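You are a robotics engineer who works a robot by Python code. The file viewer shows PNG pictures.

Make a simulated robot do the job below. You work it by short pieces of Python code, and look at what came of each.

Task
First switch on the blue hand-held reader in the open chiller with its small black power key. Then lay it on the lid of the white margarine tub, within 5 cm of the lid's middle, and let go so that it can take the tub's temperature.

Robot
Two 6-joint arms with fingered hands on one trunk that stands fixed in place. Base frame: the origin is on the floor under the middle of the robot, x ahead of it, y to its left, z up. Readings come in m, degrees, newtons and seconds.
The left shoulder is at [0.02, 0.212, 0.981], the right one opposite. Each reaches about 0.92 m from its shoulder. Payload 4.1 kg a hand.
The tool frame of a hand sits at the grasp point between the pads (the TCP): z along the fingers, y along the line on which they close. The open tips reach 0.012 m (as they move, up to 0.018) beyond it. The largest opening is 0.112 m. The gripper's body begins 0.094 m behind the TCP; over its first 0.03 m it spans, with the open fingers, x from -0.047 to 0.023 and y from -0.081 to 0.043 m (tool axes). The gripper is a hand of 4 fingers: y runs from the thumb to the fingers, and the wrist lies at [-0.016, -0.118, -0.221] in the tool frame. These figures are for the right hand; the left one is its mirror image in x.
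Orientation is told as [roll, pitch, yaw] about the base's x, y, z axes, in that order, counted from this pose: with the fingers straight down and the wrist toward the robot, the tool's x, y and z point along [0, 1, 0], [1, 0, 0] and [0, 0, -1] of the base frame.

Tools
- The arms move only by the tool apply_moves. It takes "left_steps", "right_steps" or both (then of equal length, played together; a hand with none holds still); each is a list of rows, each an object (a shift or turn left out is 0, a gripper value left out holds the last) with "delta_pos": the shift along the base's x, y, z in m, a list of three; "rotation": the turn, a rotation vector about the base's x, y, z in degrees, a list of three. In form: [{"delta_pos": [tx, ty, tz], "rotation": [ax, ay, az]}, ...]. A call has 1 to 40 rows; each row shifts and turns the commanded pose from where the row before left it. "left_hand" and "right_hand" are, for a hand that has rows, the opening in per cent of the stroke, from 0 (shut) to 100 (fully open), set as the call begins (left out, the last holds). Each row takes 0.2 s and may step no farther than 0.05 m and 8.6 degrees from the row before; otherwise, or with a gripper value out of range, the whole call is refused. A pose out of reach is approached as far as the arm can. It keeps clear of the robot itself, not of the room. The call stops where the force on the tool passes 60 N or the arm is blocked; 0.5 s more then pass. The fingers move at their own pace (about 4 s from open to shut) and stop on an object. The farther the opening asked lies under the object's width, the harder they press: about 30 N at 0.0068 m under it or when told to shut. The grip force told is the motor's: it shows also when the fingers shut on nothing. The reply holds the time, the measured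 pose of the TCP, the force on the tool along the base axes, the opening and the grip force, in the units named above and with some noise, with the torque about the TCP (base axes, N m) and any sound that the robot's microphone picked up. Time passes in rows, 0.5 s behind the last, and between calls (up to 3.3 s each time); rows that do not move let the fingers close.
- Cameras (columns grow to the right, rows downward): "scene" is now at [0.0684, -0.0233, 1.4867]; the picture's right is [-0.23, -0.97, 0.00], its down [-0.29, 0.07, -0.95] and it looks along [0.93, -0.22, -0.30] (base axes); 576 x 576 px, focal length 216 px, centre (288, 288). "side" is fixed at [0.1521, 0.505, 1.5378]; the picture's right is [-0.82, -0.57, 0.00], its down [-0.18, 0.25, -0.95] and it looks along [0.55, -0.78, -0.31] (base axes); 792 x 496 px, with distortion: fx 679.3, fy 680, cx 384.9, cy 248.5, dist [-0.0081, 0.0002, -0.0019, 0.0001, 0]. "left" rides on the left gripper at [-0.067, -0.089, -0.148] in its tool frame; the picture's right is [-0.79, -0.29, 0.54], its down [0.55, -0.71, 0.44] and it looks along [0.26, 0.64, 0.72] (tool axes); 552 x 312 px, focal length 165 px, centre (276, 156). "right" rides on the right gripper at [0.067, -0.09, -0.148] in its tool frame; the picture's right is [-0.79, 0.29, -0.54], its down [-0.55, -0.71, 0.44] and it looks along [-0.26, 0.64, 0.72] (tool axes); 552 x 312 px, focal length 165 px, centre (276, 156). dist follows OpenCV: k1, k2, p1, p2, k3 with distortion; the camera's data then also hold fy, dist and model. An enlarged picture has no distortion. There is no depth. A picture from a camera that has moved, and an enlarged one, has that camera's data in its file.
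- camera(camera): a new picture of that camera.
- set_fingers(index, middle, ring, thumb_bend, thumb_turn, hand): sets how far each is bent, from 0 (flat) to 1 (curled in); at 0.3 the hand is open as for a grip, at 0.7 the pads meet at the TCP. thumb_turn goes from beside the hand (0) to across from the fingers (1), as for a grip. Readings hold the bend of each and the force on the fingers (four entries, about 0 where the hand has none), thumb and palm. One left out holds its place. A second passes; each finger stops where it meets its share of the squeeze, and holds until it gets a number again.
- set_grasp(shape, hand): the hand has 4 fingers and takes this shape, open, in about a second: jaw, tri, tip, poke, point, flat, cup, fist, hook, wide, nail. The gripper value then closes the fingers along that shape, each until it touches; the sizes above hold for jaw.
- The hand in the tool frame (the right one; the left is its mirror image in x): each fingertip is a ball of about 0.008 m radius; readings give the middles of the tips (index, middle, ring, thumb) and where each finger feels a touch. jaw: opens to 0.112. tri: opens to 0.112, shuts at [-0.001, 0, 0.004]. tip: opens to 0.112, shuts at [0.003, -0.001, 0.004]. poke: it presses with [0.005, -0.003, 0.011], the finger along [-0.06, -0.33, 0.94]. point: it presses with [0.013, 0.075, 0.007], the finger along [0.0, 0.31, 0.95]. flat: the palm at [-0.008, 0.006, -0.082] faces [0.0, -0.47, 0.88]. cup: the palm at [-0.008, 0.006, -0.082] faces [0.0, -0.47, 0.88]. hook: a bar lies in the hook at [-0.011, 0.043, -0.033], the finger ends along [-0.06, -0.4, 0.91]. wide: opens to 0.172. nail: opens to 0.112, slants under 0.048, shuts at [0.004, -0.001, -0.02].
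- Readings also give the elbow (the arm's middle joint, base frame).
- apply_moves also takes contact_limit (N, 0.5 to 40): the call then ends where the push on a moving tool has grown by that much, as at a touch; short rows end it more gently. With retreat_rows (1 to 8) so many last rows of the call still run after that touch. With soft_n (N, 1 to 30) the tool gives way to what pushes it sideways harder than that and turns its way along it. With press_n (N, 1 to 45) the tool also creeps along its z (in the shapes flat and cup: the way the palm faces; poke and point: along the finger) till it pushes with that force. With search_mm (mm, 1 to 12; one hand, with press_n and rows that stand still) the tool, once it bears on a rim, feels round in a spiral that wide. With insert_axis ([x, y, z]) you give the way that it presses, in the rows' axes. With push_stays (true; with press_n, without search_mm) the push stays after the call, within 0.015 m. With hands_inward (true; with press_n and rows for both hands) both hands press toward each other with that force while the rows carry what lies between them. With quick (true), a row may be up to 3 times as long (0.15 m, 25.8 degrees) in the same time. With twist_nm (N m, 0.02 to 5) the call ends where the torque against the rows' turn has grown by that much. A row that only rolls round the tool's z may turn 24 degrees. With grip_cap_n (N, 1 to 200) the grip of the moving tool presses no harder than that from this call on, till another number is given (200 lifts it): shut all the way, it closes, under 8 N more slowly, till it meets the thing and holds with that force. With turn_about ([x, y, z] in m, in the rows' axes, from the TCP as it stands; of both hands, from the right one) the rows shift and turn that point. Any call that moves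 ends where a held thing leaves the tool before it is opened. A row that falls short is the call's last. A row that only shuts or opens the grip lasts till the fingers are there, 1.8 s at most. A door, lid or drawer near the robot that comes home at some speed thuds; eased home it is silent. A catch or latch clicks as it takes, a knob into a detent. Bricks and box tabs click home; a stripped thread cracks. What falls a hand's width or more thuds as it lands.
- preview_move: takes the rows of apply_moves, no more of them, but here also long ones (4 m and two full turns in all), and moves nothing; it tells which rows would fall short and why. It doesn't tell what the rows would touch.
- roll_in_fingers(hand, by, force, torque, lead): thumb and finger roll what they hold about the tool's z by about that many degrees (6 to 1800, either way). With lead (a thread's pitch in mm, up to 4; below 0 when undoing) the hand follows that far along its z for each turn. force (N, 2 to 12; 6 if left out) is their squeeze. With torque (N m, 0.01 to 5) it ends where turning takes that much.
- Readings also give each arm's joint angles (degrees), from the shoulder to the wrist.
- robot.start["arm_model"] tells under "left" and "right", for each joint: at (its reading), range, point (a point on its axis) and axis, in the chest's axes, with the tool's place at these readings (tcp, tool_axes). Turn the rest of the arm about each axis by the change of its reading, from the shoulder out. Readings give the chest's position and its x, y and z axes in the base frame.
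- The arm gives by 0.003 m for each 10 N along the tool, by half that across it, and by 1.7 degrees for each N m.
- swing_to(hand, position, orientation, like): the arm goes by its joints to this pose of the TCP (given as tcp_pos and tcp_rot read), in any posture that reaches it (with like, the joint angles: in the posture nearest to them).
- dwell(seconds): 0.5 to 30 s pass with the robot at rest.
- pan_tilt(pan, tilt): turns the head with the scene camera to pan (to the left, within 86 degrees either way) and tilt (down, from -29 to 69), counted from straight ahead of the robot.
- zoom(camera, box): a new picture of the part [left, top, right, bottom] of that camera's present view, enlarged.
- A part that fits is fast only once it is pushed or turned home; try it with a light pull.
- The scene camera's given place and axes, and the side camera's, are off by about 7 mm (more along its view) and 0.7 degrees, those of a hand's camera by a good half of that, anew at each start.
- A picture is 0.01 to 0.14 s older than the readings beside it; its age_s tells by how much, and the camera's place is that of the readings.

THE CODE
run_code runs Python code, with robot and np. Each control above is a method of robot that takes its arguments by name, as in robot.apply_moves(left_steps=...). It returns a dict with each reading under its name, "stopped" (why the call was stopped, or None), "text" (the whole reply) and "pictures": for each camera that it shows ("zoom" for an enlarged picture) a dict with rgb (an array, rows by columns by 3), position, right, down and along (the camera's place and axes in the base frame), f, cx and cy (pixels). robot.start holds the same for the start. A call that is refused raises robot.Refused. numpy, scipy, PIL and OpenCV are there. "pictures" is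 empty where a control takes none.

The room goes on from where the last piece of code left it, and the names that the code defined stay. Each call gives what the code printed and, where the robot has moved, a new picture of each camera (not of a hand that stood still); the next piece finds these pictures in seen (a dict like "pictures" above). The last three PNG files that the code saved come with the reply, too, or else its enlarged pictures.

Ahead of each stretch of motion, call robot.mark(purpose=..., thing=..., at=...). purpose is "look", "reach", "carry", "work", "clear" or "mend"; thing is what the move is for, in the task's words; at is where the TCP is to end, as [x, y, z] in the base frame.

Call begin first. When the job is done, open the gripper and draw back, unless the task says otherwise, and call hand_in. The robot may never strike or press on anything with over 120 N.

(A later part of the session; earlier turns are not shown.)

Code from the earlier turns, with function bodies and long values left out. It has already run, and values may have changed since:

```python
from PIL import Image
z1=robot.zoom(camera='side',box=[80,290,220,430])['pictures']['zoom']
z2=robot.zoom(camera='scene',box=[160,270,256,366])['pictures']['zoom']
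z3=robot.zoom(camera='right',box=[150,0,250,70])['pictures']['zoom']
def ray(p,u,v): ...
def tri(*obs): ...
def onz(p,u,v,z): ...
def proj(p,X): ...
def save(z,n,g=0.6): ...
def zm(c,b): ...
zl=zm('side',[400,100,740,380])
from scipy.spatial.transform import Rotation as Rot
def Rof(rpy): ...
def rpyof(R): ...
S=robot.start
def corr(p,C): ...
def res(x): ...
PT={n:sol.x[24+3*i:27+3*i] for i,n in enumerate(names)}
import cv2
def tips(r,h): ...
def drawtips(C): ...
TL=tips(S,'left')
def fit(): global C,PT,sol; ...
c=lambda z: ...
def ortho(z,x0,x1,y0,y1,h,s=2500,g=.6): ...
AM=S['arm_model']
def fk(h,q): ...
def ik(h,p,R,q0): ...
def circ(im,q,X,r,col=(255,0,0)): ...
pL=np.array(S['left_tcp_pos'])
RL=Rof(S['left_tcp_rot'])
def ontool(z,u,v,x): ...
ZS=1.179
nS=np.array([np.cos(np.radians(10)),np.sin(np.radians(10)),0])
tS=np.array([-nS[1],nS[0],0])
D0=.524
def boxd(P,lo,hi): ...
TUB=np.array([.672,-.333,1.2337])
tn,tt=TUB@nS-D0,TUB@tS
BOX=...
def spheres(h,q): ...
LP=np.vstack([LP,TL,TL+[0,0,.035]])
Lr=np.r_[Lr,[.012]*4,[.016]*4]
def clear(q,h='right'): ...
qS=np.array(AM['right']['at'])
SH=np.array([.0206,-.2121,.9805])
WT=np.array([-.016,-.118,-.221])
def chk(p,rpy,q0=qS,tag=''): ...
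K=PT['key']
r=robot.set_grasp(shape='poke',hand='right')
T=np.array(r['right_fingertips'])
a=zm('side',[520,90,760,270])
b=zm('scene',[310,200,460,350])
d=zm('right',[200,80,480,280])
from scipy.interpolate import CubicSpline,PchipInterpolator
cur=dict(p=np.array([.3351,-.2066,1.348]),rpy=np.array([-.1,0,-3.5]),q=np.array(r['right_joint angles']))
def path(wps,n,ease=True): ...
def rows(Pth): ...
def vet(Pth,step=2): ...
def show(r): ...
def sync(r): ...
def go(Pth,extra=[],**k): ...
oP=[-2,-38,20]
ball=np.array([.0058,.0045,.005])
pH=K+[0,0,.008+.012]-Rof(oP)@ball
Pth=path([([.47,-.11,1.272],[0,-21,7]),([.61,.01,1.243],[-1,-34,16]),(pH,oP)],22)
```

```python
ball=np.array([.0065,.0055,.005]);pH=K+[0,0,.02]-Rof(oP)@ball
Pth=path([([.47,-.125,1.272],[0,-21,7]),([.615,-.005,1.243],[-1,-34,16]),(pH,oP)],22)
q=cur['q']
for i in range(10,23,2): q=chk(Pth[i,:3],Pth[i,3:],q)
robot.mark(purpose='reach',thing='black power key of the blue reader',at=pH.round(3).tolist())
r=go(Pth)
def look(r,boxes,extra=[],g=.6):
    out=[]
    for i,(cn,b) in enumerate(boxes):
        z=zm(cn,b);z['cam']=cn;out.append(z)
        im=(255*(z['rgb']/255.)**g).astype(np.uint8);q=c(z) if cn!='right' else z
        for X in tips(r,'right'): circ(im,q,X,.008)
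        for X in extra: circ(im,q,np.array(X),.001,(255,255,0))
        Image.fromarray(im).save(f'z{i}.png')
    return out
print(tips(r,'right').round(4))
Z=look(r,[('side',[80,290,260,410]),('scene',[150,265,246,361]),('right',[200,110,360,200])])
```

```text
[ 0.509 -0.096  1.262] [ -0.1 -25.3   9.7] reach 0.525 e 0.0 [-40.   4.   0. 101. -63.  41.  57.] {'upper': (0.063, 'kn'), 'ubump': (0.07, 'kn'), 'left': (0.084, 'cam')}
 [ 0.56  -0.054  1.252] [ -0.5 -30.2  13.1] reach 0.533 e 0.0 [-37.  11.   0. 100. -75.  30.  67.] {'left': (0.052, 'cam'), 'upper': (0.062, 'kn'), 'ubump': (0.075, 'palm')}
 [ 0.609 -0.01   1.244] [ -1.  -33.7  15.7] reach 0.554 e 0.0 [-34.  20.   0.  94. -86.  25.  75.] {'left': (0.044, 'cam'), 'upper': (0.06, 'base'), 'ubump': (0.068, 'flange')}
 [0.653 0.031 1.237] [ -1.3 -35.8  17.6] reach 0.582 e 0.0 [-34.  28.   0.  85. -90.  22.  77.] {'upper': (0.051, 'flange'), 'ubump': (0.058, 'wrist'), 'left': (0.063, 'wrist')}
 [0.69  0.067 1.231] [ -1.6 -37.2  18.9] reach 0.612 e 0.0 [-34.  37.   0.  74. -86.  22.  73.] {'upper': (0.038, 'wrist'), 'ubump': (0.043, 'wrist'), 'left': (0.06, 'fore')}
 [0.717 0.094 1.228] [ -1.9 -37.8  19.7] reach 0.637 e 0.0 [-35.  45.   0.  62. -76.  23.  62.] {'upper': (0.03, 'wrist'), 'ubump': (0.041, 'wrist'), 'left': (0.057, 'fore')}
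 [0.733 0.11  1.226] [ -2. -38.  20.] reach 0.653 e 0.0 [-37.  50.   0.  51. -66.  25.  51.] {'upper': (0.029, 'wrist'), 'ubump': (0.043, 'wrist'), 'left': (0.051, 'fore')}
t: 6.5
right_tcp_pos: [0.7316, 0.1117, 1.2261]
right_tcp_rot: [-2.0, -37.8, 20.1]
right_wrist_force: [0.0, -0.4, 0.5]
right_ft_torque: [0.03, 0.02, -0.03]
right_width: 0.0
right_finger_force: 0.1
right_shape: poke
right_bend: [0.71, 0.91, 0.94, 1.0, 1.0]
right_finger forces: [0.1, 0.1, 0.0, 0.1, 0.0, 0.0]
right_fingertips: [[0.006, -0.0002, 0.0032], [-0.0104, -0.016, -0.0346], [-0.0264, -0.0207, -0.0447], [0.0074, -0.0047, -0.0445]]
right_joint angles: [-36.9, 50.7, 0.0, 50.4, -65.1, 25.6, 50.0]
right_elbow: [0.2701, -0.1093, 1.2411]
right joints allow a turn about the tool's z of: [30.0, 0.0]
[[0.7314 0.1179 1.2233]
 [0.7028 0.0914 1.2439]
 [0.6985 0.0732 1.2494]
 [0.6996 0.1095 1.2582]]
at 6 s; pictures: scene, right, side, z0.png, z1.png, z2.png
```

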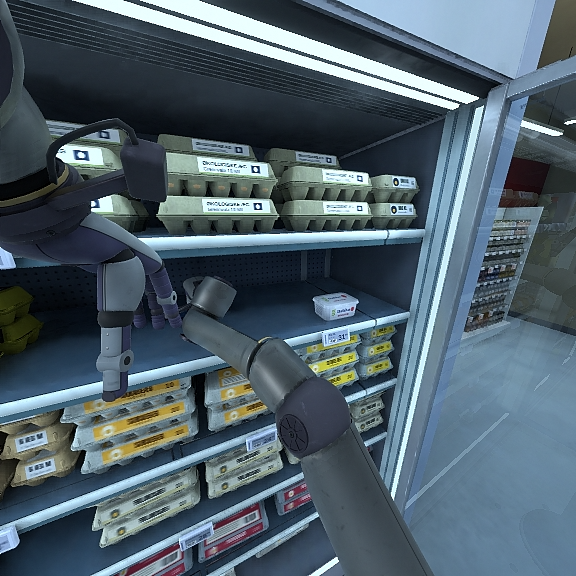

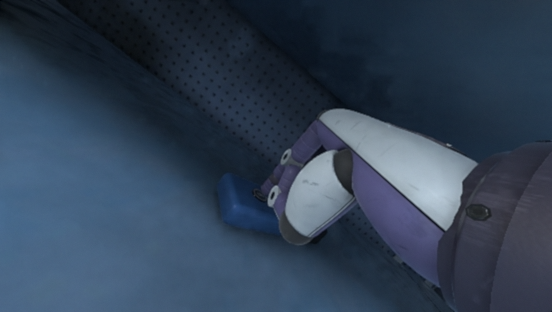

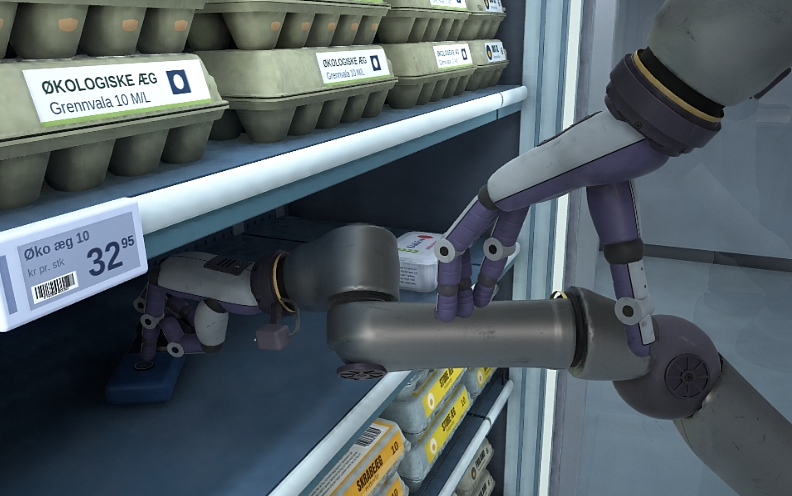

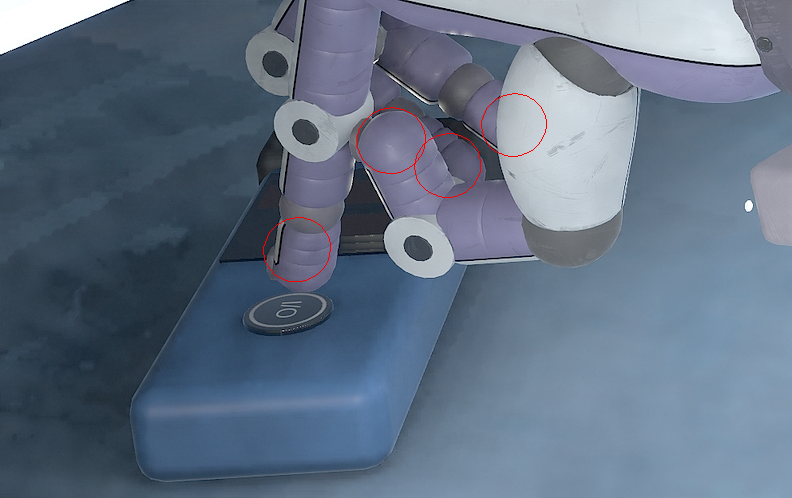

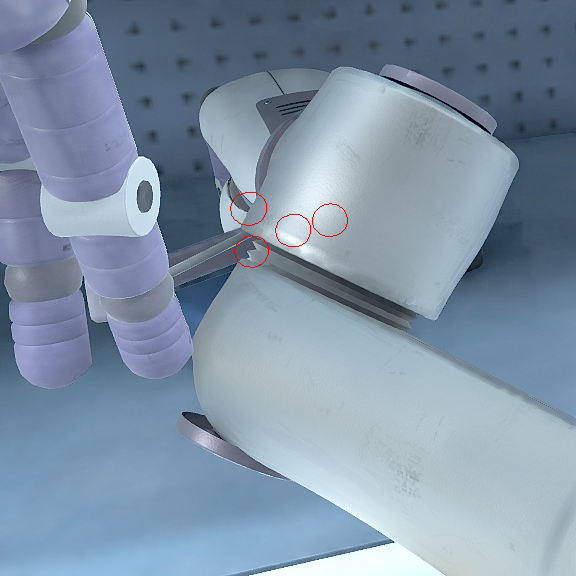

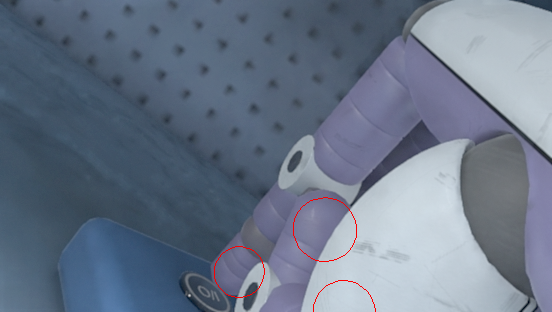

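```python
q=cur['q'];p,R,pts,axs=fk('right',q);print(p,rpyof(R));print(pts.round(3));print(axs.round(3))
A=zm('side',[240,190,560,400]);A['cam']='side';B=zm('scene',[160,260,370,470]);B['cam']='scene';D=zm('side',[470,250,792,450]);D['cam']='side'
for i,z in enumerate([A,B,D]):
    im=(255*(z['rgb']/255.)**.7).astype(np.uint8);qq=c(z)
    for s in np.arange(-.12,.121,.02): circ(im,qq,pts[5]+axs[5]*s,.002 if abs(s)>.001 else .005,(255,0,0) if s>0 else (0,255,0))
    for s in np.arange(0,.3,.02): circ(im,qq,pts[5]-axs[4]*s,.002,(255,255,0))
    circ(im,qq,pts[3],.005,(0,255,255))
    Image.fromarray(im).save(f'z{i}.png')
```

```text
[0.7319696  0.11223583 1.22475737] [ -2.01598501 -37.71855105  20.14476138]
[[ 0.021 -0.157  0.829]
 [ 0.021 -0.212  0.981]
 [ 0.09  -0.188  1.065]
 [ 0.269 -0.108  1.24 ]
 [ 0.345 -0.06   1.276]
 [ 0.52   0.025  1.328]
 [ 0.584  0.047  1.309]]
[[ 0.     0.343 -0.939]
 [-0.6    0.751  0.274]
 [ 0.     0.     0.   ]
 [-0.6    0.751  0.274]
 [ 0.785  0.619  0.021]
 [-0.392  0.523 -0.757]
 [ 0.915  0.306 -0.263]]
at 6 s; pictures: z0.png, z1.png, z2.png
```

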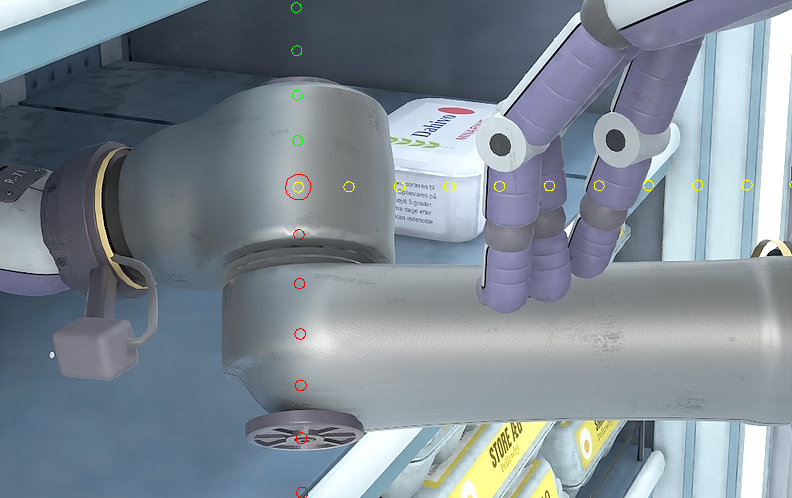

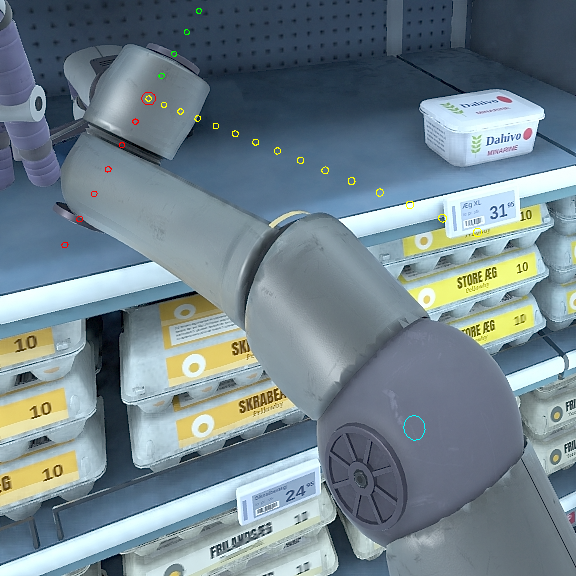

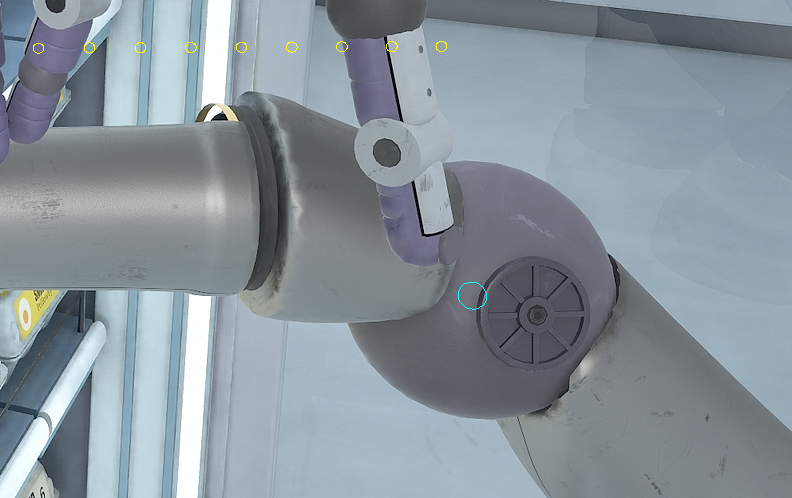

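```python
def spheres(h,q):
    p,R,pts,axs=fk(h,q);m=1 if h=='right' else -1
    a=axs[5];off=(pts[4]-pts[5])@a;a=a*np.sign(off);off=abs(off);u=axs[4];v=np.cross(a,u);F=pts[5]+a*off
    L=[('wrist',pts[5],.04),('flange',pts[6],.034),('w2',(pts[5]+pts[6])/2,.036)]
    for th in np.linspace(0,2*np.pi,12,endpoint=False):
        e=u*np.cos(th)+v*np.sin(th)
        L+=[('wrist',pts[5]-a*.029+e*.03,.011),('wrist',pts[5]+a*.02+e*.03,.011),('cap',pts[5]+a*.094+e*.018,.009),('cap',pts[5]+a*.075+e*.023,.01)]
    for s in np.linspace(0,1,12): L.append(('fore',F+(pts[4]-F)*s,.035))
    for s in(0.1,.4,.7): L.append(('fore2',pts[4]+(pts[3]-pts[4])*s,.047))
    L.append(('elbow',pts[3],.055))
    for n,x,r in [('cam',[.07,-.098,-.157],.022),('cable',[.052,-.10,-.185],.01),('base',[-.016,-.06,-.143],.034),('palm',[.008,-.01,-.11],.016),('palm',[-.034,-.01,-.11],.016),('kn',[.012,.034,-.088],.014),('kn',[-.036,.034,-.088],.014),('thb',[0,-.032,-.094],.02)]:
        L.append((n,p+R@(np.array(x)*[m,1,1]),r))
    return [l[0] for l in L],np.array([l[1] for l in L]),np.array([l[2] for l in L])
_,LP,Lr=spheres('left',AM['left']['at']);LP=np.vstack([LP,TL,TL+[0,0,.035]]);Lr=np.r_[Lr,[.012]*4,[.016]*4]
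print(clear(cur['q']))
chk(cur['p']+[.006,0,-.018],oP,cur['q'])
Z=look(r,[('side',[100,320,232,403]),('right',[225,165,317,217])],[K])
print({k:v for k,v in Z[1].items() if k!='rgb'})
for z in Z: print(proj(c(z) if z['cam']=='side' else z,K),proj(c(z) if z['cam']=='side' else z,tips(r,'right')[0]))
Image.open('z1.png').resize((1104,624)).save('z1.png')
T5=zm('scene',[290,260,386,356]);T5['cam']='scene'
Image.fromarray(ortho(T5,.58,.76,-.44,-.23,1.2337,s=3500,g=1.5)).save('z2.png')
```

```text
{'upper': (0.033, 'wrist'), 'ubump': (0.047, 'wrist'), 'left': (0.056, 'fore')}
 [0.739 0.11  1.208] [ -2 -38  20] reach 0.648 e 0.0 [-35.  50.   0.  55. -74.  22.  59.] {'lower': (0.034, 'cap'), 'upper': (0.051, 'wrist'), 'below': (0.062, 'cap')}
{'position': array([0.5566, 0.1246, 1.2865]), 'right': array([ 0.1539, -0.7673,  0.6224]), 'down': array([-0.0944, -0.6385, -0.7638]), 'along': array([ 0.9835,  0.0588, -0.1707]), 'f': 988.8, 'cx': 306.0, 'cy': -54.0, 'age_s': 0.076, 'cam': 'right'}
[261.33977815 267.79258613] [276.9213592  181.40751136]
[210.83351464 197.26892328] [266.42738457 141.63053023]
at 6 s; pictures: z0.png, z1.png, z2.png
```

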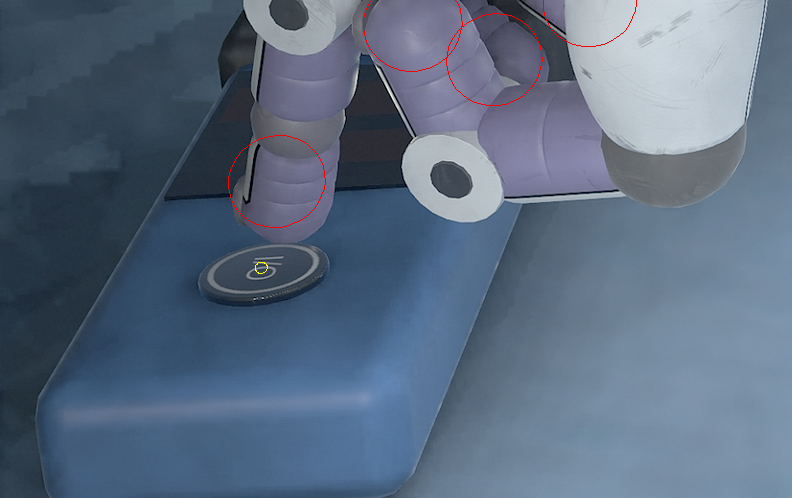

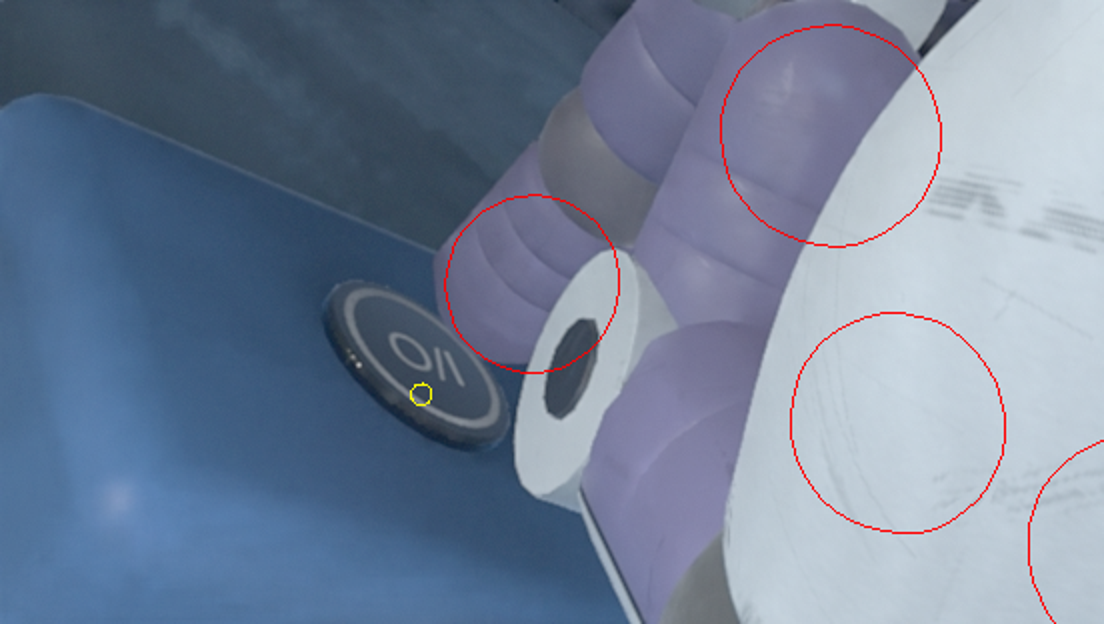

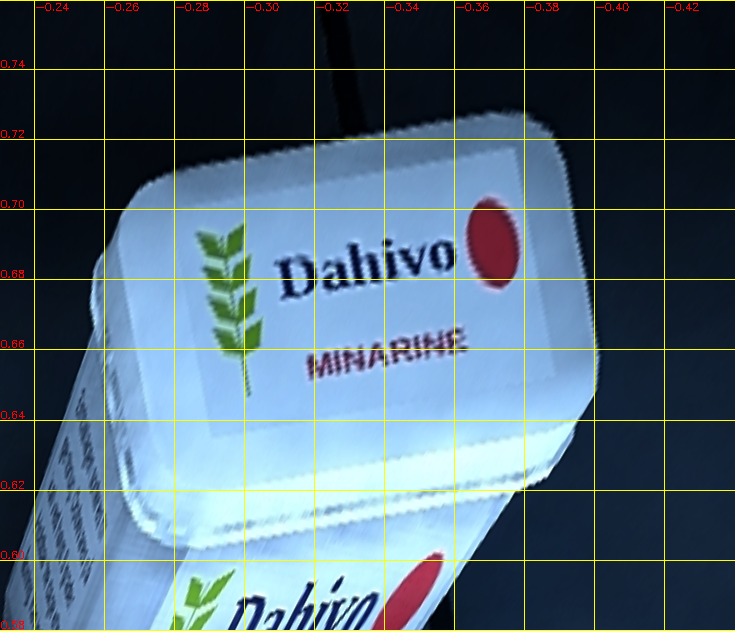

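```python
K2=K+[.0013,.001,.0024];TUB=np.array([.6765,-.334,1.2337])
d=K2-tips(r,'right')[0];print(d)
robot.mark(purpose='work',thing='black power key of the blue reader',at=(np.array(r['right_tcp_pos'])+d+[0,0,.006]).round(3).tolist())
st=[dict(delta_pos=[d[0]*.55,d[1]*.55,-.001]),dict(delta_pos=[d[0]*.4,d[1]*.4,-.002]),dict(delta_pos=[0,0,-.002])]+[dict(delta_pos=[0,0,-.001])]*11+[dict(delta_pos=[0,0,.006])]*3
r=robot.apply_moves(right_steps=st,contact_limit=5,retreat_rows=3);show(r);sync(r)
print(tips(r,'right').round(4))
Z=look(r,[('side',[85,305,245,410]),('right',[205,160,345,240])],[K])
```

```text
[ 0.00753908  0.00204115 -0.01576504]
t: 10.9
right_tcp_pos: [0.7395, 0.114, 1.2246]
right_tcp_rot: [-1.8, -37.8, 19.9]
right_wrist_force: [0.2, -0.1, -0.3]
right_ft_torque: [0.0, 0.04, -0.02]
right_width: 0.0
right_finger_force: 0.0
right_shape: poke
right_bend: [0.72, 0.91, 0.94, 1.0, 1.0]
right_finger forces: [0.0, 0.1, 0.0, 0.0, 0.0, 0.1]
right_fingertips: [[0.0054, -0.0014, 0.0029], [-0.0104, -0.016, -0.0346], [-0.0264, -0.0207, -0.0447], [0.0074, -0.0047, -0.0445]]
right_joint angles: [-37.2, 53.9, 0.0, 43.2, -58.4, 27.7, 42.6]
right_elbow: [0.2755, -0.095, 1.2276]
right joints allow a turn about the tool's z of: [20.0, 0.0]
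a touch in row 15; it went on from row 16
heard: click
[[0.7384 0.1193 1.2213]
 [0.7107 0.0937 1.2424]
 [0.7064 0.0754 1.2479]
 [0.7075 0.1118 1.2567]]
at 11 s; pictures: scene, right, side, z0.png, z1.png
```

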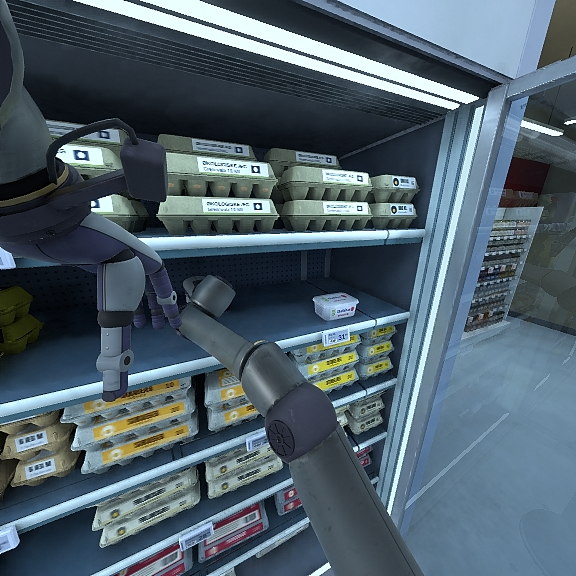

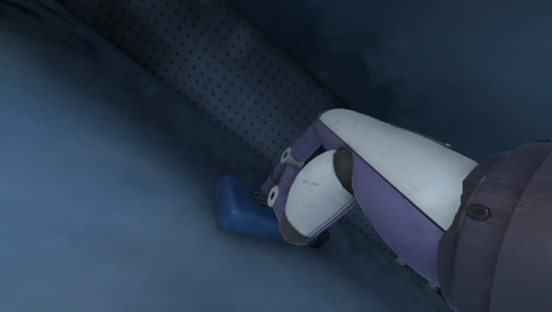

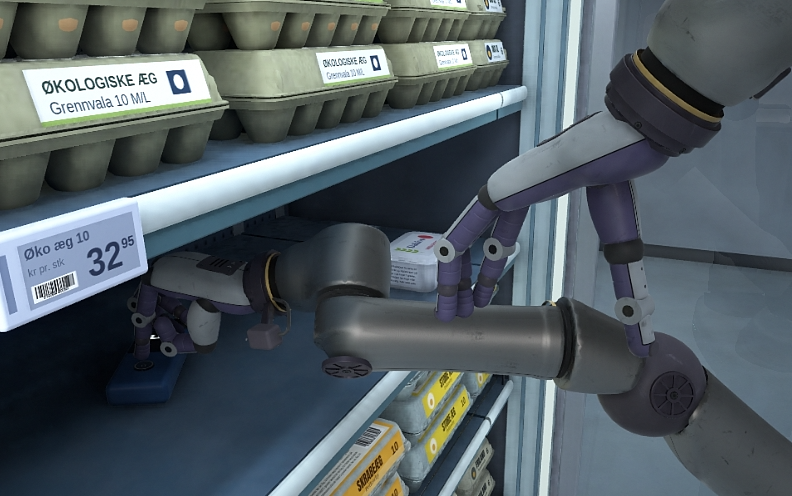

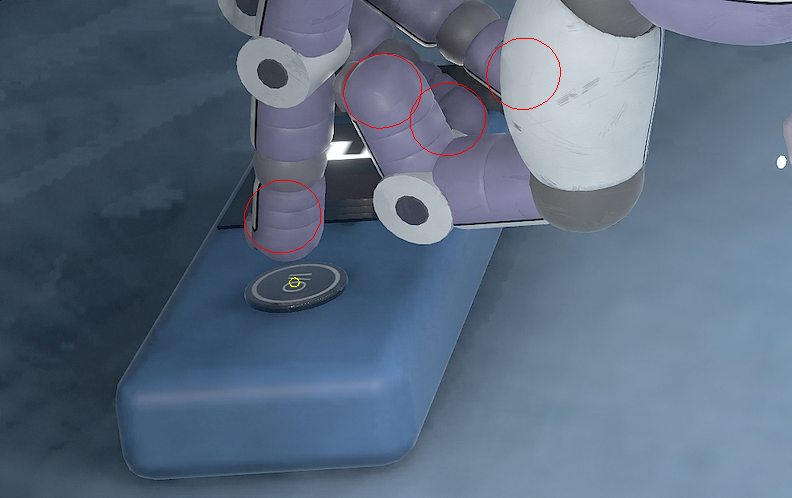

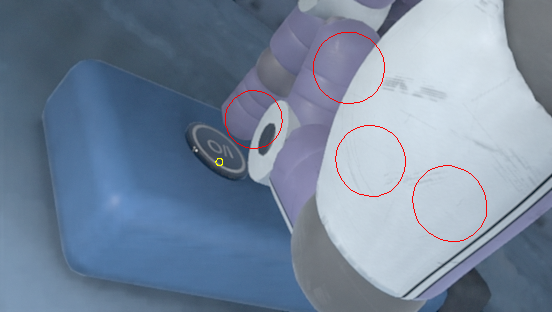

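```python
uR=(PT['dFL']+PT['dFR']-PT['dNL']-PT['dNR']);uR[2]=0;uR/=np.linalg.norm(uR);vR=np.array([-uR[1],uR[0],0]);print(uR,np.degrees(np.arctan2(vR[1],vR[0])))
for n in('dNL','dNR','dFR','dFL'): print(n,((PT[n]-K)@np.array([uR,vR,[0,0,1]]).T).round(4))
from scipy.spatial import ConvexHull
SP=np.random.default_rng(0).normal(size=(400,3));SP/=np.linalg.norm(SP,axis=1)[:,None]
def rbox(u0,u1,w,z0,z1_,rr):
    cs=np.array([[a,b,d] for a in(u0+rr,u1-rr) for b in(-w+rr,w-rr) for d in(z0+rr,z1_-rr)])
    return (cs[:,None]+SP[None]*rr).reshape(-1,3)
BODY=rbox(-.047,.113,.031,-.026,-.002,.005);BUMP=rbox(.096,.115,.033,-.026,.0005,.005)
def drawreader(im,q,k,ang):
    v=np.array([np.cos(np.radians(ang)),np.sin(np.radians(ang)),0]);u=np.array([v[1],-v[0],0]);M=np.array([u,v,[0,0,1]])
    for Bx in(BODY,BUMP):
        uv=proj(q,k+Bx@M);cv2.polylines(im,[uv[ConvexHull(uv).vertices].round().astype(np.int32)],True,(255,0,0),1)
angR=np.degrees(np.arctan2(vR[1],vR[0]))
for i,z in enumerate([z1,z2,z3]):
    im=(255*(z['rgb']/255.)**.6).astype(np.uint8);drawreader(im,c(z),K,angR);Image.fromarray(im).save(f'z{i}.png')
```

```text
[ 0.64567055 -0.76361609  0.        ] 40.215969764337245
dNL [ 0.0341  0.026  -0.0016]
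dNR [ 0.0345 -0.0261 -0.0012]
dFR [ 0.09   -0.0259 -0.0012]
dFL [ 0.0896  0.0259 -0.0014]
at 11 s; pictures: z0.png, z1.png, z2.png
```

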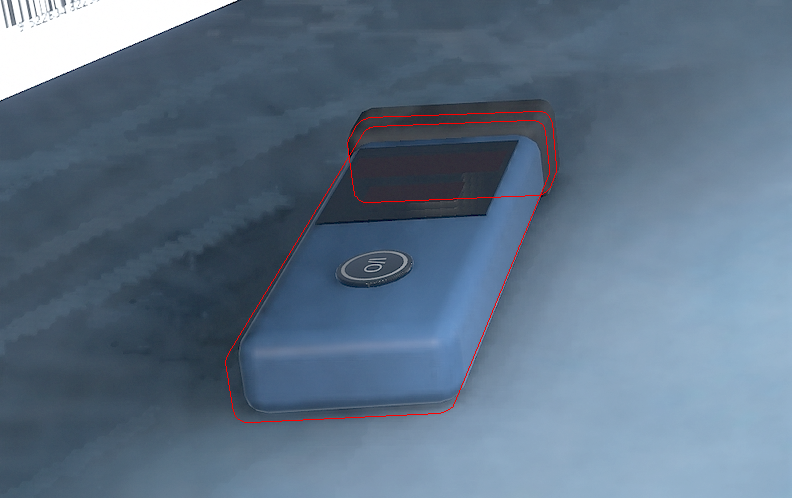

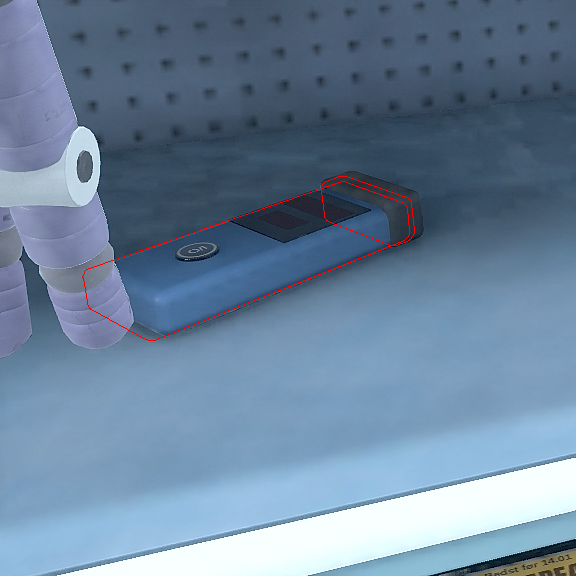

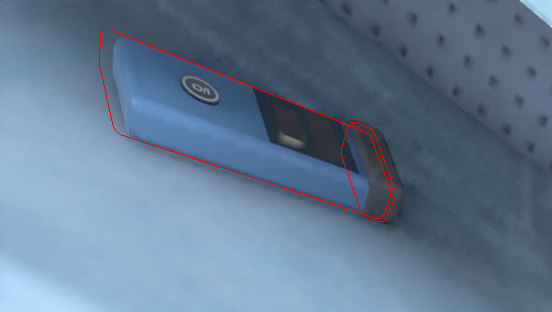

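```python
BODY=rbox(-.040,.110,.030,-.026,-.002,.005);BUMP=rbox(.097,.121,.0325,-.026,.001,.005)
CR=K2+uR*.038;print(CR)
def dirv(a): return np.array([np.cos(np.radians(a)),np.sin(np.radians(a)),0])
for bend,tp in((.35,[-.011,.058,.007]),(.45,[-.011,.044,.0095])):
 for yaw in(22,27,32):
  for pit in(-32,-35,-38):
    o=[4,pit,yaw];R=Rof(o);X=CR+dirv(yaw)*.05+uR*.004;X[2]=1.194
    chk(X-R@tp,o,cur['q'],tag=f'rake{bend}')
for ro,pit in((30,-10),(34,-11),(37,-12)):
  for yaw in(-18,-24,-30): chk(TUB+[-.008,0,.032],[ro,pit,yaw],tag='place')
  for yaw in(5,15): chk(np.array([.63,.02,1.203]),[ro,pit,yaw],tag='pick')
```

```text
[0.76346508 0.0909134  1.20751997]
rake0.35 [0.759 0.096 1.17 ] [  4 -32  22] reach 0.663 e 0.0 [-33.  61.   0.  27. -26.  34.  13.] {'lower': (0.033, 'thb'), 'below': (0.062, 'thb'), 'upper': (0.074, 'wrist')}
rake0.35 [0.76  0.097 1.167] [  4 -35  22] reach 0.652 e 0.0 [-32.  55.   0.  45. -39.  21.  27.] {'lower': (0.027, 'thb'), 'below': (0.056, 'thb'), 'upper': (0.083, 'wrist')}
rake0.35 [0.762 0.097 1.164] [  4 -38  22] reach 0.642 e 0.0 [-29.  51.   0.  59. -73.  10.  60.] {'lower': (-0.009, 'cap'), 'below': (0.02, 'cap'), 'upper': (0.096, 'wrist')}
rake0.35 [0.758 0.096 1.17 ] [  4 -32  27] reach 0.666 e 2.3 [-32.  64.   0.  16. -14.  40.  -1.] {'lower': (0.032, 'thb'), 'below': (0.061, 'thb'), 'upper': (0.08, 'wrist')}
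rake0.35 [0.76  0.096 1.167] [  4 -35  27] reach 0.655 e 0.0 [-32.  57.   0.  34. -17.  27.   4.] {'lower': (0.027, 'thb'), 'below': (0.056, 'thb'), 'upper': (0.092, 'wrist')}
rake0.35 [0.761 0.097 1.164] [  4 -38  27] reach 0.645 e 0.0 [-31.  54.   0.  46. -24.  16.  10.] {'lower': (0.02, 'thb'), 'below': (0.049, 'thb'), 'upper': (0.103, 'wrist')}
rake0.35 [0.758 0.095 1.17 ] [  4 -32  32] reach 0.671 e 6.4 [-31.  64.   0.  14.  -5.  42. -10.] {'lower': (0.03, 'thb'), 'below': (0.059, 'thb'), 'upper': (0.078, 'fore')}
rake0.35 [0.759 0.096 1.167] [  4 -35  32] reach 0.661 e 0.0 [-30.  64.   0.  15.  -3.  40. -12.] {'lower': (0.027, 'thb'), 'below': (0.056, 'thb'), 'upper': (0.082, 'cap')}
rake0.35 [0.76  0.096 1.164] [  4 -38  32] reach 0.651 e 0.0 [-30.  57.   0.  33.  -1.  26. -13.] {'lower': (0.02, 'thb'), 'below': (0.049, 'thb'), 'upper': (0.095, 'cap')}
rake0.45 [0.769 0.1   1.179] [  4 -32  22] reach 0.677 e 7.7 [-33.  64.   0.  19. -25.  36.  11.] {'lower': (0.038, 'thb'), 'below': (0.067, 'thb'), 'upper': (0.075, 'wrist')}
rake0.45 [0.77  0.1   1.177] [  4 -35  22] reach 0.665 e 0.8 [-33.  64.   0.  19. -25.  35.  11.] {'lower': (0.036, 'thb'), 'below': (0.065, 'thb'), 'upper': (0.08, 'wrist')}
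rake0.45 [0.771 0.101 1.175] [  4 -38  22] reach 0.655 e 0.0 [-32.  56.   0.  43. -42.  18.  29.] {'lower': (0.03, 'thb'), 'below': (0.059, 'thb'), 'upper': (0.086, 'wrist')}
rake0.45 [0.768 0.1   1.179] [  4 -32  27] reach 0.68 e 10.7 [-32.  64.   0.  17. -16.  38.   1.] {'lower': (0.036, 'thb'), 'below': (0.065, 'thb'), 'upper': (0.081, 'wrist')}
rake0.45 [0.769 0.101 1.177] [  4 -35  27] reach 0.669 e 4.0 [-32.  64.   0.  17. -14.  36.  -1.] {'lower': (0.034, 'thb'), 'below': (0.063, 'thb'), 'upper': (0.086, 'wrist')}
rake0.45 [0.769 0.101 1.175] [  4 -38  27] reach 0.658 e 0.0 [-31.  59.   0.  30. -16.  26.   2.] {'lower': (0.03, 'thb'), 'below': (0.059, 'thb'), 'upper': (0.096, 'wrist')}
rake0.45 [0.767 0.1   1.179] [  4 -32  32] reach 0.685 e 14.7 [-31.  64.   0.  15.  -7.  39.  -8.] {'lower': (0.034, 'thb'), 'below': (0.063, 'thb'), 'upper': (0.079, 'fore')}
rake0.45 [0.767 0.101 1.177] [  4 -35  32] reach 0.674 e 8.2 [-31.  65.   0.  14.  -4.  38. -11.] {'lower': (0.032, 'thb'), 'below': (0.061, 'thb'), 'upper': (0.083, 'fore')}
rake0.45 [0.768 0.101 1.175] [  4 -38  32] reach 0.664 e 2.0 [-30.  65.   0.  13.  -2.  37. -13.] {'lower': (0.029, 'thb'), 'below': (0.058, 'thb'), 'upper': (0.087, 'cap')}
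place [ 0.668 -0.334  1.266] [ 30 -10 -18] reach 0.675 e 7.8 [-4. 38.  0. 14. -7. 72. 19.] {'ubump': (0.016, 'cam'), 'upper': (0.028, 'cam'), 'tub': (0.078, 'kn')}
place [ 0.668 -0.334  1.266] [ 30 -10 -24] reach 0.665 e 1.7 [ -6.  38.   0.  16. -13.  72.  25.] {'ubump': (0.004, 'cam'), 'upper': (0.018, 'cam'), 'tub': (0.081, 'kn')}
place [ 0.668 -0.334  1.266] [ 30 -10 -30] reach 0.657 e 0.0 [ -8.  31.   0.  34. -21.  61.  36.] {'ubump': (-0.003, 'cam'), 'upper': (0.01, 'cam'), 'tub': (0.081, 'kn')}
pick [0.63  0.02  1.203] [ 30 -10   5] reach 0.616 e 0.0 [-32.  33.   0.  60. -13.  43.  32.] {'upper': (0.03, 'wrist'), 'ubump': (0.032, 'wrist'), 'lower': (0.073, 'kn')}
pick [0.63  0.02  1.203] [ 30 -10  15] reach 0.633 e 0.0 [-29.  38.   0.  46.   1.  53.  14.] {'upper': (0.02, 'wrist'), 'ubump': (0.024, 'wrist'), 'lower': (0.073, 'kn')}
place [ 0.668 -0.334  1.266] [ 34 -11 -18] reach 0.668 e 4.0 [-2. 38.  0. 13. -2. 72. 18.] {'ubump': (0.02, 'cam'), 'upper': (0.033, 'cam'), 'tub': (0.075, 'kn')}
place [ 0.668 -0.334  1.266] [ 34 -11 -24] reach 0.656 e 0.0 [-4. 32.  0. 30. -9. 62. 26.] {'ubump': (0.012, 'cam'), 'upper': (0.025, 'cam'), 'tub': (0.077, 'kn')}
place [ 0.668 -0.334  1.266] [ 34 -11 -30] reach 0.647 e 0.0 [ -7.  27.   0.  43. -18.  54.  37.] {'ubump': (0.007, 'cam'), 'upper': (0.019, 'cam'), 'tub': (0.077, 'kn')}
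pick [0.63  0.02  1.203] [ 34 -11   5] reach 0.607 e 0.0 [-30.  32.   0.  62.  -8.  39.  30.] {'upper': (0.043, 'wrist'), 'ubump': (0.046, 'wrist'), 'lower': (0.068, 'kn')}
pick [0.63  0.02  1.203] [ 34 -11  15] reach 0.626 e 0.0 [-27.  37.   0.  48.   7.  51.  11.] {'upper': (0.028, 'wrist'), 'ubump': (0.029, 'fore'), 'lower': (0.068, 'kn')}
place [ 0.668 -0.334  1.266] [ 37 -12 -18] reach 0.661 e 0.7 [-1. 39.  0. 12.  2. 72. 17.] {'ubump': (0.024, 'cam'), 'upper': (0.036, 'cam'), 'tub': (0.073, 'kn')}
place [ 0.668 -0.334  1.266] [ 37 -12 -24] reach 0.649 e 0.0 [-3. 29.  0. 37. -6. 56. 25.] {'ubump': (0.02, 'cam'), 'upper': (0.032, 'cam'), 'tub': (0.073, 'kn')}
place [ 0.668 -0.334  1.266] [ 37 -12 -30] reach 0.638 e 0.0 [ -6.  25.   0.  48. -16.  48.  37.] {'ubump': (0.015, 'cam'), 'upper': (0.027, 'cam'), 'tub': (0.073, 'kn')}
pick [0.63  0.02  1.203] [ 37 -12   5] reach 0.599 e 0.0 [-29.  31.   0.  64.  -3.  36.  27.] {'upper': (0.052, 'cam'), 'ubump': (0.056, 'wrist'), 'lower': (0.065, 'kn')}
pick [0.63  0.02  1.203] [ 37 -12  15] reach 0.621 e 0.0 [-26.  36.   0.  50.  12.  49.   8.] {'upper': (0.033, 'fore'), 'ubump': (0.033, 'fore'), 'lower': (0.065, 'kn')}
at 11 s; pictures: none, as the robot has not moved
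```

```python
robot.mark(purpose='reach',thing='blue hand-held reader',at=[.768,.101,1.170])
r=robot.set_fingers(index=.38,middle=.38,ring=.38,thumb_bend=.65,thumb_turn=0,hand='right');show(r)
print(tips(r,'right').round(4))
Z=look(r,[('side',[70,250,310,410]),('right',[170,90,400,250])])
```

```text
t: 12.1
right_tcp_pos: [0.7395, 0.1141, 1.225]
right_tcp_rot: [-1.8, -37.8, 19.9]
right_wrist_force: [-0.4, -0.6, 0.0]
right_mean force: [0.13, 0.08, 0.06]
right_ft_torque: [0.0, 0.01, 0.01]
right_width: 0.0351
right_finger_force: 0.1
right_shape: fingers
right_bend: [0.5, 0.68, 0.73, 0.6, 0.76]
right_finger forces: [0.1, 0.0, 0.0, 0.0, 0.1, 0.1]
right_fingertips: [[0.0093, 0.0298, 0.0086], [-0.0109, 0.0165, -0.0032], [-0.0289, 0.0064, -0.0119], [0.0378, -0.0047, -0.0112]]
right_joint angles: [-37.2, 53.9, 0.0, 43.2, -58.5, 27.7, 42.7]
right_elbow: [0.2755, -0.095, 1.2276]
[[0.7637 0.1325 1.2362]
 [0.7534 0.1076 1.2379]
 [0.7466 0.0863 1.239 ]
 [0.7173 0.1466 1.23  ]]
at 12 s; pictures: scene, right, side, z0.png, z1.png
```

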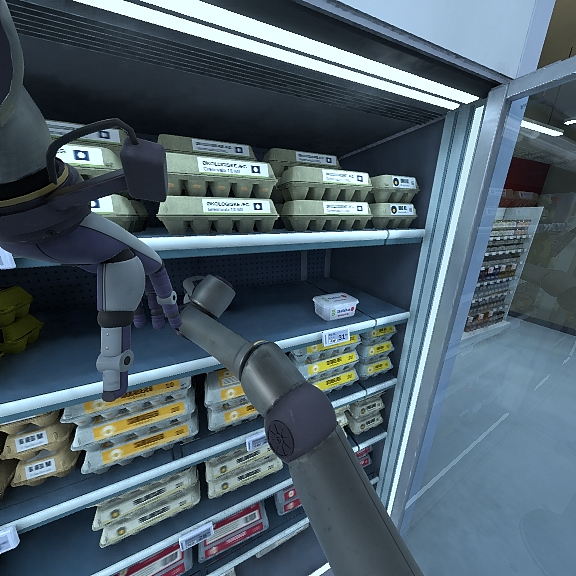

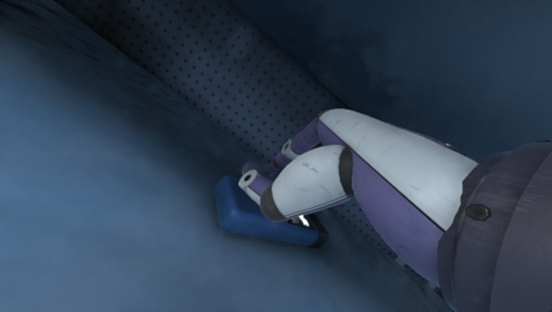

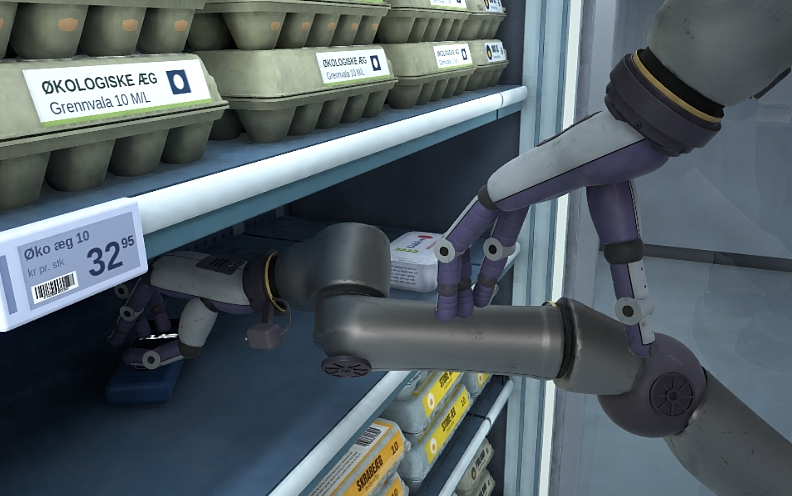

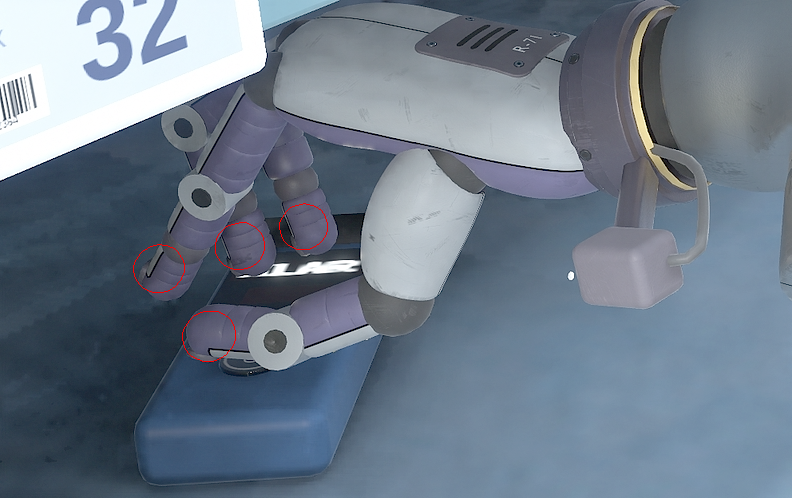

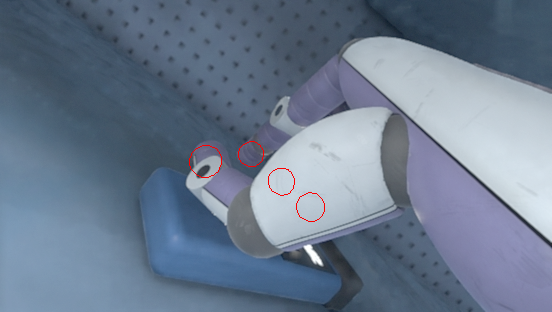

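```python
rr=robot.camera(camera='side');print(rr['text']);print([k for k in rr])
print(robot.preview_move(right_steps=[{}])['text'])
```

```text
taken
['stopped', 'text', 'taken', 'pictures']
every row is in reach
right fingertips at the last pose, as now bent (base frame): [[0.764, 0.132, 1.237], [0.753, 0.107, 1.239], [0.747, 0.086, 1.24], [0.716, 0.147, 1.23]]
at 12 s; pictures: scene, side
```

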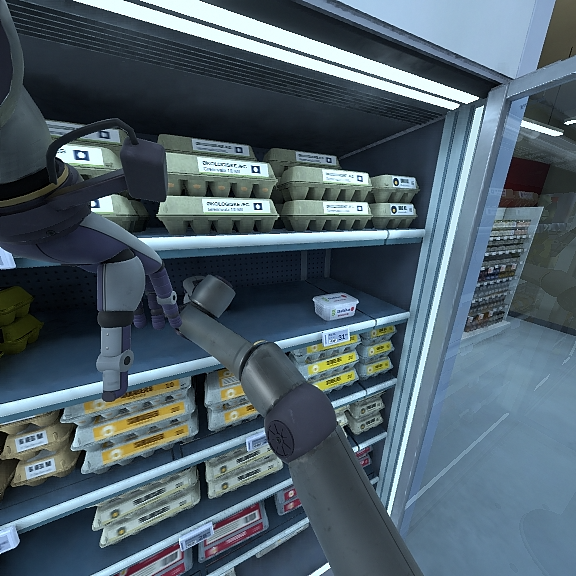

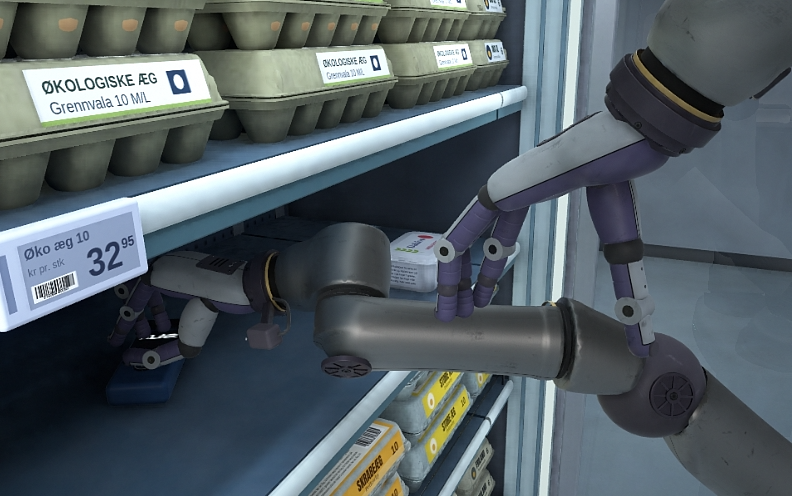

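```python
sync(r)
Pth=path([([.752,.097,1.219],[2,-38.5,23])],10)
vet(Pth,5)
r=go(Pth)
print(tips(r,'right').round(4))
Z=look(r,[('side',[70,250,310,410]),('right',[170,90,400,250])])
```

```text
5 [0.746 0.106 1.222] [  0.1 -38.2  21.4] reach 0.658 e 0.0 [-36.  53.   0.  43. -51.  25.  36.] {'upper': (0.037, 'wrist'), 'ubump': (0.052, 'wrist'), 'left': (0.066, 'fore')}
10 [0.752 0.097 1.219] [  2.  -38.5  23. ] reach 0.658 e 0.0 [-34.  54.   0.  39. -38.  24.  23.] {'upper': (0.045, 'wrist'), 'ubump': (0.06, 'wrist'), 'lower': (0.074, 'thb')}
max 0.002998549649413863 0.8505121986191615
every row is in reach
right fingertips at the last pose, as now bent (base frame): [[0.775, 0.116, 1.232], [0.767, 0.091, 1.232], [0.762, 0.069, 1.233], [0.726, 0.127, 1.226]]
t: 14.6
right_tcp_pos: [0.7506, 0.0963, 1.2197]
right_tcp_rot: [2.1, -38.9, 22.9]
right_wrist_force: [-0.1, -0.4, -1.2]
right_ft_torque: [0.0, -0.03, 0.01]
right_width: 0.1035
right_finger_force: 0.0
right_shape: fingers
right_bend: [0.38, 0.38, 0.38, 0.42, 0.17]
right_finger forces: [0.1, 0.0, 0.0, 0.0, 0.0, 0.0]
right_fingertips: [[0.0107, 0.0516, 0.0038], [-0.0108, 0.0525, 0.0036], [-0.0324, 0.0528, -0.0001], [0.1007, 0.006, -0.0587]]
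right_joint angles: [-34.2, 53.5, 0.0, 40.3, -38.9, 23.4, 24.5]
right_elbow: [0.2879, -0.1088, 1.224]
right joints allow a turn about the tool's z of: [0.0, 0.0]
[[0.7853 0.1227 1.2495]
 [0.7947 0.1034 1.2496]
 [0.8017 0.0827 1.252 ]
 [0.6805 0.1736 1.272 ]]
at 15 s; pictures: scene, right, side, z0.png, z1.png
```

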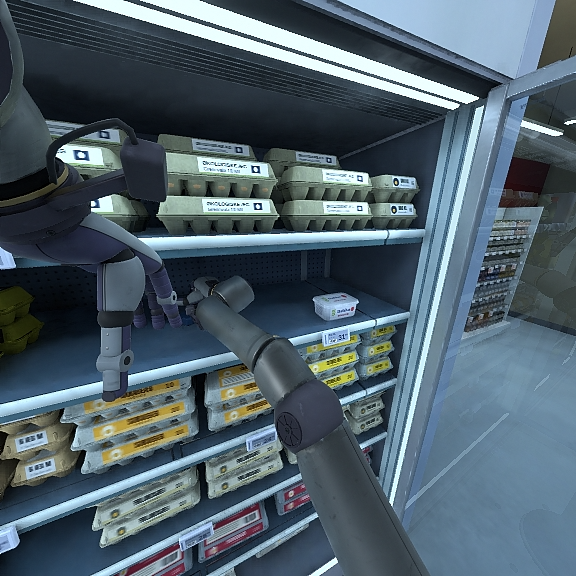

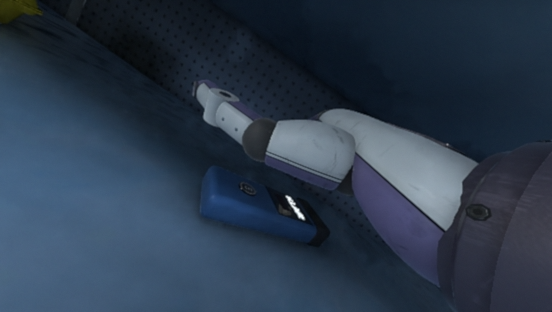

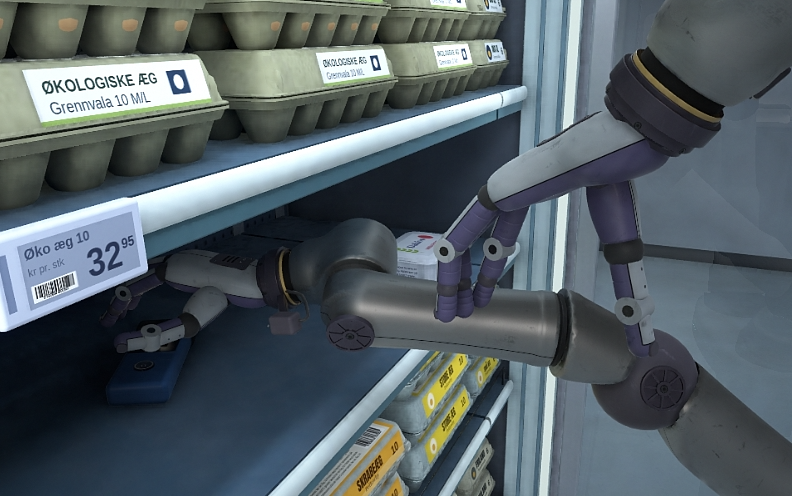

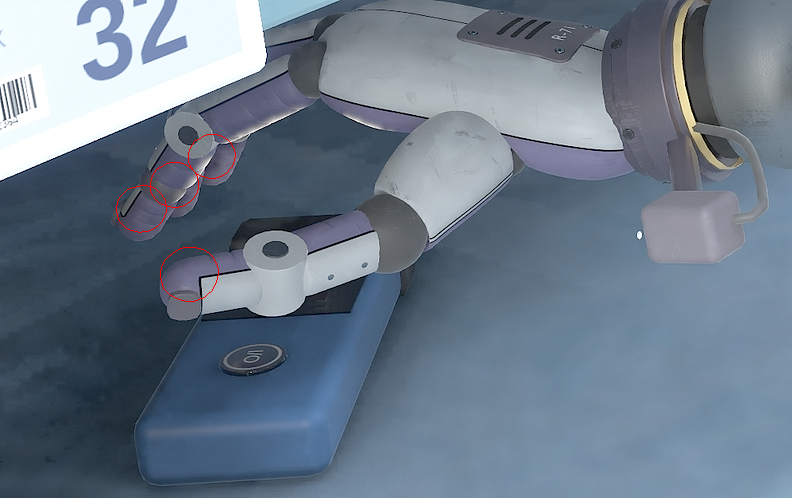

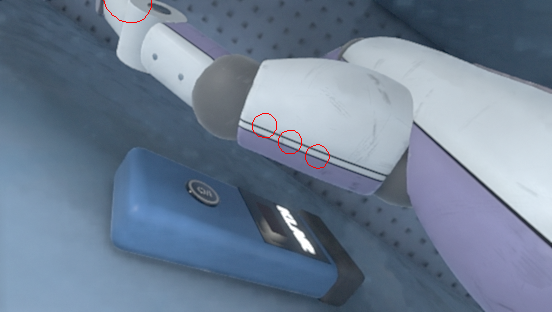

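```python
tp=np.array([-.0108,.0525,.0036])
def tipwp(X,o): return (np.array(X)-Rof(o)@tp,o)
X1=CR+dirv(25)*.056+uR*.004;X1[2]=1.194
X0=CR+dirv(25)*.049+uR*.003;X0[2]=1.226
Pth=path([tipwp(X0,[3,-37.8,24]),tipwp(X1,[4,-36.5,25])],9)
vet(Pth,3)
```

```text
3 [0.761 0.1   1.206] [  2.6 -38.1  23.6] reach 0.662 e 0.0 [-34.  58.   0.  30. -29.  28.  14.] {'upper': (0.06, 'wrist'), 'lower': (0.061, 'thb'), 'ubump': (0.075, 'wrist')}
6 [0.77  0.102 1.182] [  3.5 -37.2  24.5] reach 0.662 e 0.0 [-33.  61.   0.  27. -23.  29.   9.] {'lower': (0.039, 'thb'), 'below': (0.068, 'thb'), 'upper': (0.083, 'wrist')}
9 [0.772 0.102 1.166] [  4.  -36.5  25. ] reach 0.66 e 0.0 [-32.  60.   0.  30. -22.  26.   8.] {'lower': (0.024, 'thb'), 'below': (0.053, 'thb'), 'upper': (0.097, 'wrist')}
max 0.008447378291517434 0.6183138361705971
every row is in reach
right fingertips at the last pose, as now bent (base frame): [[0.806, 0.13, 1.195], [0.816, 0.111, 1.194], [0.825, 0.09, 1.197], [0.7, 0.174, 1.223]]
at 15 s; pictures: scene, side
```

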